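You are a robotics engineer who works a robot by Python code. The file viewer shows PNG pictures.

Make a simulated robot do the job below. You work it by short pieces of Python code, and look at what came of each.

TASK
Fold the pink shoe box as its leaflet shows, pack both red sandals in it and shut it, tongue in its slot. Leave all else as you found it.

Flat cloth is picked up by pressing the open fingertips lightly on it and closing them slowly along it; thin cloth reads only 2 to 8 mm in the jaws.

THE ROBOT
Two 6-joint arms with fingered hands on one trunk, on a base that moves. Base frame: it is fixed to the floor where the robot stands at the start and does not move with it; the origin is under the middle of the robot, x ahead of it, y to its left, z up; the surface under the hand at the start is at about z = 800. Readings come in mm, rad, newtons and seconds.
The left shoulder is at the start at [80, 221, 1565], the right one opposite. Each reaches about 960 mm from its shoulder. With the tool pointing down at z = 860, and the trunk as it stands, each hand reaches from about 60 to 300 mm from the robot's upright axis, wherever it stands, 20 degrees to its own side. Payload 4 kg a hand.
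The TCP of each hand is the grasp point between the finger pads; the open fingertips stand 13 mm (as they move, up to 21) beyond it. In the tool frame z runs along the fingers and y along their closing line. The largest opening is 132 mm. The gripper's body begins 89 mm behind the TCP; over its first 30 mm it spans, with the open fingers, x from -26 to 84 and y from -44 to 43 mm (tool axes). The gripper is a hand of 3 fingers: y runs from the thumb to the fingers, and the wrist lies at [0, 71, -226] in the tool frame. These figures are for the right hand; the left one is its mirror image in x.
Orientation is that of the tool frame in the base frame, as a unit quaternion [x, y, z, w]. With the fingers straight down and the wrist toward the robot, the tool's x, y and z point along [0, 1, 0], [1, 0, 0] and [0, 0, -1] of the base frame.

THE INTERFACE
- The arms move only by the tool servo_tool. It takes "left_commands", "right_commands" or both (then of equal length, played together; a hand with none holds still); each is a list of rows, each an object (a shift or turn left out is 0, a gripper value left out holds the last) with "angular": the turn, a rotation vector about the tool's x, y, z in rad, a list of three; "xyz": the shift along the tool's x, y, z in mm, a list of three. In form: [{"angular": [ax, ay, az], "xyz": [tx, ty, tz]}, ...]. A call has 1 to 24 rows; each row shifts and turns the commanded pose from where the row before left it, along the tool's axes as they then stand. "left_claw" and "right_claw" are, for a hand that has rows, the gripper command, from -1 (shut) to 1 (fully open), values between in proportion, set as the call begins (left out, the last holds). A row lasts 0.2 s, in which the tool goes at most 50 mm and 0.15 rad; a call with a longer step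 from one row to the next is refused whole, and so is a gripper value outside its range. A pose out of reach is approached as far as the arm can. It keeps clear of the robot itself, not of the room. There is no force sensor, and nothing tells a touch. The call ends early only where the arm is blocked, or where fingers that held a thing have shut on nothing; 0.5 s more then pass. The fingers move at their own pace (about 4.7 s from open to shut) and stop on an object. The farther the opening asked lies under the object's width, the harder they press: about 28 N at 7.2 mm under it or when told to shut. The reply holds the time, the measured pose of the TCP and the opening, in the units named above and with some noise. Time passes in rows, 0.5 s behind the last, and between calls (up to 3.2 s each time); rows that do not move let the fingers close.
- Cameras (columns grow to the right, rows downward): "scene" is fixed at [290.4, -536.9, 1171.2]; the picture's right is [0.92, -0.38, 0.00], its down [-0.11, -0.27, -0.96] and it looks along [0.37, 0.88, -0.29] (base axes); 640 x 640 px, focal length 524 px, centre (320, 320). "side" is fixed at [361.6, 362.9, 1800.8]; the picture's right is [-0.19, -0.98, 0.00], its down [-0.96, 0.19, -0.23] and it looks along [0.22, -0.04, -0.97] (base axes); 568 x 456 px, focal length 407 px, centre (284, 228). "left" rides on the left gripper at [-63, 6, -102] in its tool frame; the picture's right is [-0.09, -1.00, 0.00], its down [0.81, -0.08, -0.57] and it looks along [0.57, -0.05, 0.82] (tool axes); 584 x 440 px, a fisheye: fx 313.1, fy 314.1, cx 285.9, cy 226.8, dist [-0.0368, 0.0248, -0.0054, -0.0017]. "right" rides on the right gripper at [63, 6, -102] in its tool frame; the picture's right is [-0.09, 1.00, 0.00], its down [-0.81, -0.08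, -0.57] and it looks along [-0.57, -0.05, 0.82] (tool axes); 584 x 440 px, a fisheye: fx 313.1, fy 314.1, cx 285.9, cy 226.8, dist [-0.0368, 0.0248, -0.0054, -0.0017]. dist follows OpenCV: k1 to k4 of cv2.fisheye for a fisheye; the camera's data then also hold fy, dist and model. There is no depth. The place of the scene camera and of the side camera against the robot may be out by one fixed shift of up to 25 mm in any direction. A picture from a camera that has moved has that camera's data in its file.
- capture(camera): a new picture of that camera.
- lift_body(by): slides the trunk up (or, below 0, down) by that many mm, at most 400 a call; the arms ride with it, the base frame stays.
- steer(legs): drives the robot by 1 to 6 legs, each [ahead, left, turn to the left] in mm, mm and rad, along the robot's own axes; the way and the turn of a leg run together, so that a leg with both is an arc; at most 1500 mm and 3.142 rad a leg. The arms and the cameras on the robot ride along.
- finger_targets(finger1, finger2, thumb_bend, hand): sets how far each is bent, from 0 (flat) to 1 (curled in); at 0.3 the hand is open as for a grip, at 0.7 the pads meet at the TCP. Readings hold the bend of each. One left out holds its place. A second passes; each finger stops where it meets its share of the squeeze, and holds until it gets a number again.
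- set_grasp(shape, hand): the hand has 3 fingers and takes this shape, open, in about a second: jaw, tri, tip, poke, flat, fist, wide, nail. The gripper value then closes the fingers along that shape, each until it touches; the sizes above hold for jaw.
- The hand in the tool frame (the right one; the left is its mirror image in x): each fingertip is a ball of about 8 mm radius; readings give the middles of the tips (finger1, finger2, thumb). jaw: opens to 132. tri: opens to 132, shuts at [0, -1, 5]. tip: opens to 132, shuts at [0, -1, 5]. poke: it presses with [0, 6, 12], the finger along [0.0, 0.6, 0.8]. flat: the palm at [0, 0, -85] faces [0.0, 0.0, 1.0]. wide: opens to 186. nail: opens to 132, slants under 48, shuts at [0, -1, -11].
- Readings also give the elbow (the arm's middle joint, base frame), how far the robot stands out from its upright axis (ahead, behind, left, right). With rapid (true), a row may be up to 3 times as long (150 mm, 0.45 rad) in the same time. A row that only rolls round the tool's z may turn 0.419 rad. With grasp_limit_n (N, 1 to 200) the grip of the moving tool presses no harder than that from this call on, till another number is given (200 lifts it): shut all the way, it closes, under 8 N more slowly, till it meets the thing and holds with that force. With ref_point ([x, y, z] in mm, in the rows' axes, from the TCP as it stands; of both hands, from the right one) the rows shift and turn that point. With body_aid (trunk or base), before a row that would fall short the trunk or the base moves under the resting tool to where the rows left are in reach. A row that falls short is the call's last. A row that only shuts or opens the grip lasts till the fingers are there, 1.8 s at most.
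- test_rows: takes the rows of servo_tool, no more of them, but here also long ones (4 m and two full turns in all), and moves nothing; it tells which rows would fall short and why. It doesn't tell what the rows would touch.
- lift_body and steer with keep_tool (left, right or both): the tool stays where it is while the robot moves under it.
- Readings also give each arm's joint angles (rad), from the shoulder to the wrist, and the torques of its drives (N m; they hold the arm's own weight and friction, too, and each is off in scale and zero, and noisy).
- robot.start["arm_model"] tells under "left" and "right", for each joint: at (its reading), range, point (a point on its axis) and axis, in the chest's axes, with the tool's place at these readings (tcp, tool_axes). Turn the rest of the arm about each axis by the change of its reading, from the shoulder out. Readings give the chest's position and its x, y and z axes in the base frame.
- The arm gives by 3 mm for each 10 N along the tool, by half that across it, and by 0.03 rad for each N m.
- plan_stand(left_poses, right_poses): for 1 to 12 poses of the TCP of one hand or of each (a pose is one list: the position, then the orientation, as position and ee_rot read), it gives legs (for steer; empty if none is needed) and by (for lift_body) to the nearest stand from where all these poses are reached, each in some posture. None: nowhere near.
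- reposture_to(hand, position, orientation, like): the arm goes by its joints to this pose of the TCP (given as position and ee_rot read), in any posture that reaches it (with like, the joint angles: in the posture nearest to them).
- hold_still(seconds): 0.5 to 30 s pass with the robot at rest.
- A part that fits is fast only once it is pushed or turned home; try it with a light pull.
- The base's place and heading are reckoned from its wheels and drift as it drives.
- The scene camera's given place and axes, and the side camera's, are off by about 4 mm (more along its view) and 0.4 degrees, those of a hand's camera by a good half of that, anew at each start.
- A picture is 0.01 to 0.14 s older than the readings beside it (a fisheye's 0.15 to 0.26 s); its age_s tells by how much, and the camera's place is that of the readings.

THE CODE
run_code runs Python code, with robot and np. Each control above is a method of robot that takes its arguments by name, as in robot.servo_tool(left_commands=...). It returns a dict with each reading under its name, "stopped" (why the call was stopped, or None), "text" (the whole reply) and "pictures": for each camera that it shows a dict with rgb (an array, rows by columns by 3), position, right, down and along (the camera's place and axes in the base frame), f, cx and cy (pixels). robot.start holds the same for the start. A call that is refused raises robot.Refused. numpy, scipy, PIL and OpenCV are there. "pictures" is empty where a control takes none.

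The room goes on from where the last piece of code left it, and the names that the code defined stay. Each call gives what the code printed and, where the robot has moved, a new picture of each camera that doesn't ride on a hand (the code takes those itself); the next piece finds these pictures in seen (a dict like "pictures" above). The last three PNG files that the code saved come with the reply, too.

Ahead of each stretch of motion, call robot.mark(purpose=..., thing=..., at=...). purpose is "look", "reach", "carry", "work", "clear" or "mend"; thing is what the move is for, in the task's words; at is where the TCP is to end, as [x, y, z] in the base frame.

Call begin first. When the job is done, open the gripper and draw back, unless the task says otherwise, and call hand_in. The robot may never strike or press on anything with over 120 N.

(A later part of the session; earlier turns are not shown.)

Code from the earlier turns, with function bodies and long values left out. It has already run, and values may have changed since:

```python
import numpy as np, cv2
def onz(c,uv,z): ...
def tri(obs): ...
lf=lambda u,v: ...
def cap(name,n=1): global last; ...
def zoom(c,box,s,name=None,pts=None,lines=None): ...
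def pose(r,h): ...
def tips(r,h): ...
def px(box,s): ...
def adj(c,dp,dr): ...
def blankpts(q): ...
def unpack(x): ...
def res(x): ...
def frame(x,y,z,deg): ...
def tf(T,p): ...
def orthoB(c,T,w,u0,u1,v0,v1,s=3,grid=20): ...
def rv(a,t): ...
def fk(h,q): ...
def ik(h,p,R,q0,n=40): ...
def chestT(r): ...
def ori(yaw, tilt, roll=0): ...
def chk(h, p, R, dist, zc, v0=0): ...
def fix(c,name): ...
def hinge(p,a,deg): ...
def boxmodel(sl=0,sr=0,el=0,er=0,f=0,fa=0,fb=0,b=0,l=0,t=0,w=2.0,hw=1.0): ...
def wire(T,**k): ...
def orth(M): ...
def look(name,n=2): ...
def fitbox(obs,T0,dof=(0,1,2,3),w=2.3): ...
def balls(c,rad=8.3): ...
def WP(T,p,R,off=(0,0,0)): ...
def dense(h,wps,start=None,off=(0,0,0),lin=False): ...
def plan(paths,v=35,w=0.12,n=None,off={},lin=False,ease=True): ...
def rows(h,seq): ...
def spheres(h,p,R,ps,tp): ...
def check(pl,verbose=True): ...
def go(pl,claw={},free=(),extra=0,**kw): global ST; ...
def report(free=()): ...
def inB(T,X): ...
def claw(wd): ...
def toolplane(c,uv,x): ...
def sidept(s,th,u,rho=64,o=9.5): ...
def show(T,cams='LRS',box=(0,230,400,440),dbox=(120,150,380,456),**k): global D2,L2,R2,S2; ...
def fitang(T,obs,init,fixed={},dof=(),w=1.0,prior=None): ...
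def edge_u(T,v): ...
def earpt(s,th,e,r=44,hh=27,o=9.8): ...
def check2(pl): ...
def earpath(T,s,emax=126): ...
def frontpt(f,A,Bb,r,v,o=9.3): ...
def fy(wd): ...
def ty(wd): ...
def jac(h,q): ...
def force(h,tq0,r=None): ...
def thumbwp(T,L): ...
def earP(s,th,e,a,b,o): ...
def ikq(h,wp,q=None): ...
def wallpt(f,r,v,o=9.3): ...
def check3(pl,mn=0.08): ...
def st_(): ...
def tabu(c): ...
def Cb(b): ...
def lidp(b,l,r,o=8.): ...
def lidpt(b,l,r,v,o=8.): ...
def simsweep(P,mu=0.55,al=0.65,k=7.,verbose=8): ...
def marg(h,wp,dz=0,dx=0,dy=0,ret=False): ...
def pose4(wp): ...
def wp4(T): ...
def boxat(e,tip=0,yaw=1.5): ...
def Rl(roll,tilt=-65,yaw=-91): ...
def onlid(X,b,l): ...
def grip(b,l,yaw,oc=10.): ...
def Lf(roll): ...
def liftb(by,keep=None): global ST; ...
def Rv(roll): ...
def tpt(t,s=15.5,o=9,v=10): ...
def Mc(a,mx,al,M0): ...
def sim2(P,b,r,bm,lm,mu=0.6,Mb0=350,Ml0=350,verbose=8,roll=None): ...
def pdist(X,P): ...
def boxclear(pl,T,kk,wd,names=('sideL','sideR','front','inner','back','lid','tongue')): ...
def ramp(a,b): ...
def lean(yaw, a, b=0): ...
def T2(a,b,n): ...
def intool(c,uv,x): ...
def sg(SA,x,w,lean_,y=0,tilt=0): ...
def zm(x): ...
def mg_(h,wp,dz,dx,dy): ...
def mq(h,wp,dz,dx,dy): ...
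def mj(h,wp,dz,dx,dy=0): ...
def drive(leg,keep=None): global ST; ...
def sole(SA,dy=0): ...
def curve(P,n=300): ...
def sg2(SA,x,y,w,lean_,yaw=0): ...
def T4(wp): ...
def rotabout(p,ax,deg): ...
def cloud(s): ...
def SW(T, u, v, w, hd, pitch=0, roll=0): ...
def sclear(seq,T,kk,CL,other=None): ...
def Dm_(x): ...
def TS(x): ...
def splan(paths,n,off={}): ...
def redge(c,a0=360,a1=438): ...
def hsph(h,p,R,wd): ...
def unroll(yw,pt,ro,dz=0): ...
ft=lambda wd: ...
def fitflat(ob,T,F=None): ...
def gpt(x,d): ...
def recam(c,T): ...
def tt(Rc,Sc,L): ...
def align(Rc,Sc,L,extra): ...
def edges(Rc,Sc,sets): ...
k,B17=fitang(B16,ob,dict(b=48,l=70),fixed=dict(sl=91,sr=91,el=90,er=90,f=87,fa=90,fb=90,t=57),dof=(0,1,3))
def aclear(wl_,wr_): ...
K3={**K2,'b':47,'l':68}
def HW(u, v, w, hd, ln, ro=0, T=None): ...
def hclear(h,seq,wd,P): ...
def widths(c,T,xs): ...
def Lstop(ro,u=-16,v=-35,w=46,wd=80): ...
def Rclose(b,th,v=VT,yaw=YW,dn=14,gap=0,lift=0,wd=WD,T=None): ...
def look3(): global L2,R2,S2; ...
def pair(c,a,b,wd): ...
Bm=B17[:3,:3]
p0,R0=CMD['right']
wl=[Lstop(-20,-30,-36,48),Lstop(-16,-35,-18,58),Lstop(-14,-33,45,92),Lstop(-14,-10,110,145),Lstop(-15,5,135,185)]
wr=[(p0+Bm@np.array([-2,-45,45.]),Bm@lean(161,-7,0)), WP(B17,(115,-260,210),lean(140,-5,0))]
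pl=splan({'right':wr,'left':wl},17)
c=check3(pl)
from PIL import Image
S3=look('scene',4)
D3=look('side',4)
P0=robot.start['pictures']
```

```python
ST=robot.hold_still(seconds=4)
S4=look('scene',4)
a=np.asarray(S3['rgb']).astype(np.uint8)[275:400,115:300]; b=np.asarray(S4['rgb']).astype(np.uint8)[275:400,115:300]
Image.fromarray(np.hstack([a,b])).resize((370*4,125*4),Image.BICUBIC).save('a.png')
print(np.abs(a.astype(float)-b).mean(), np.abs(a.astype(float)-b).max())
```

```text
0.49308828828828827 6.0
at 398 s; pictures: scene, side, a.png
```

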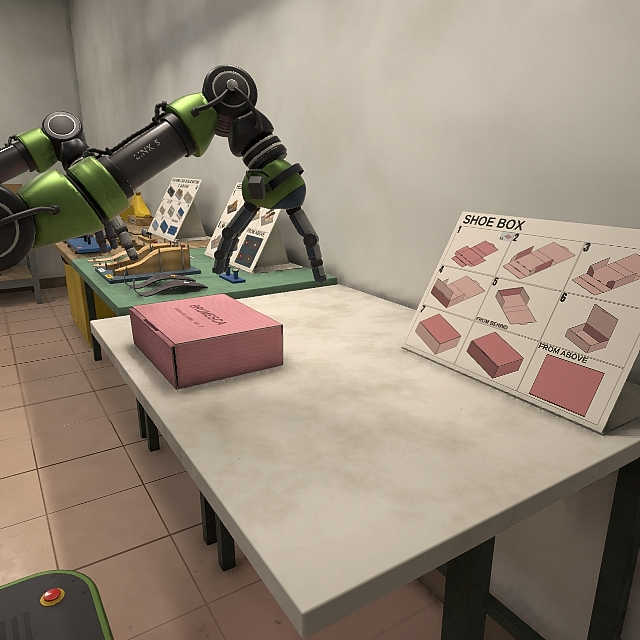

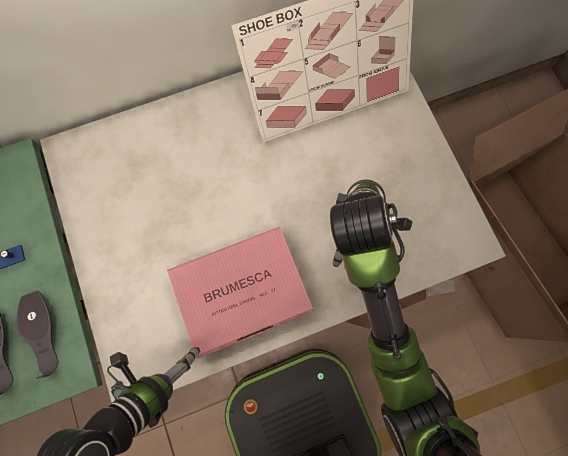

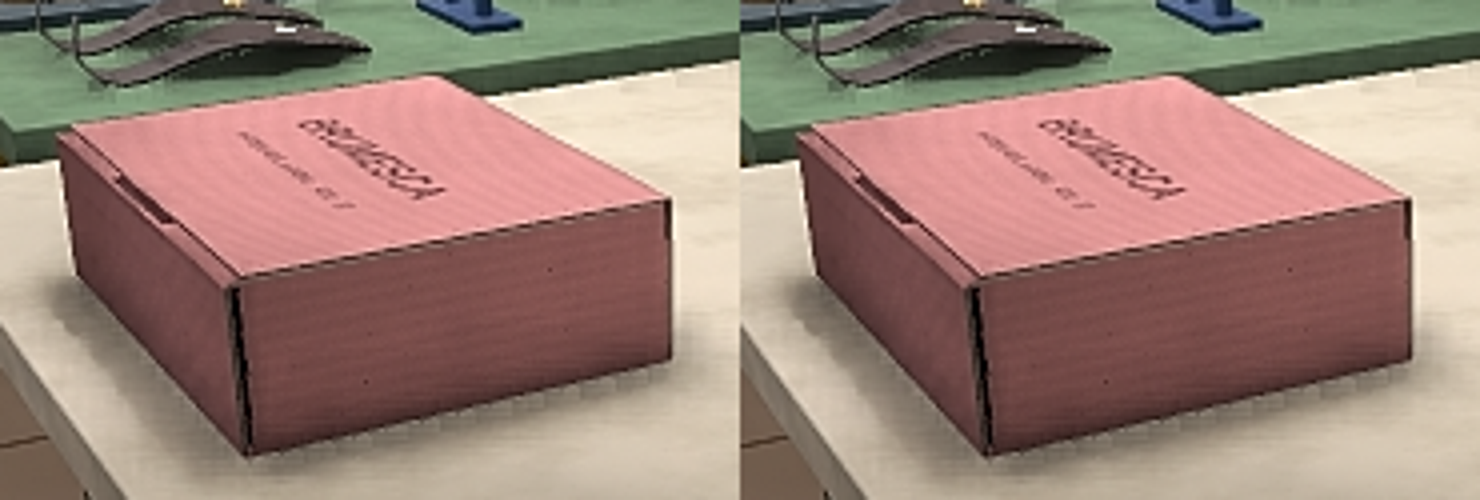

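Request:
hand_in()

```text
Handed in.
```

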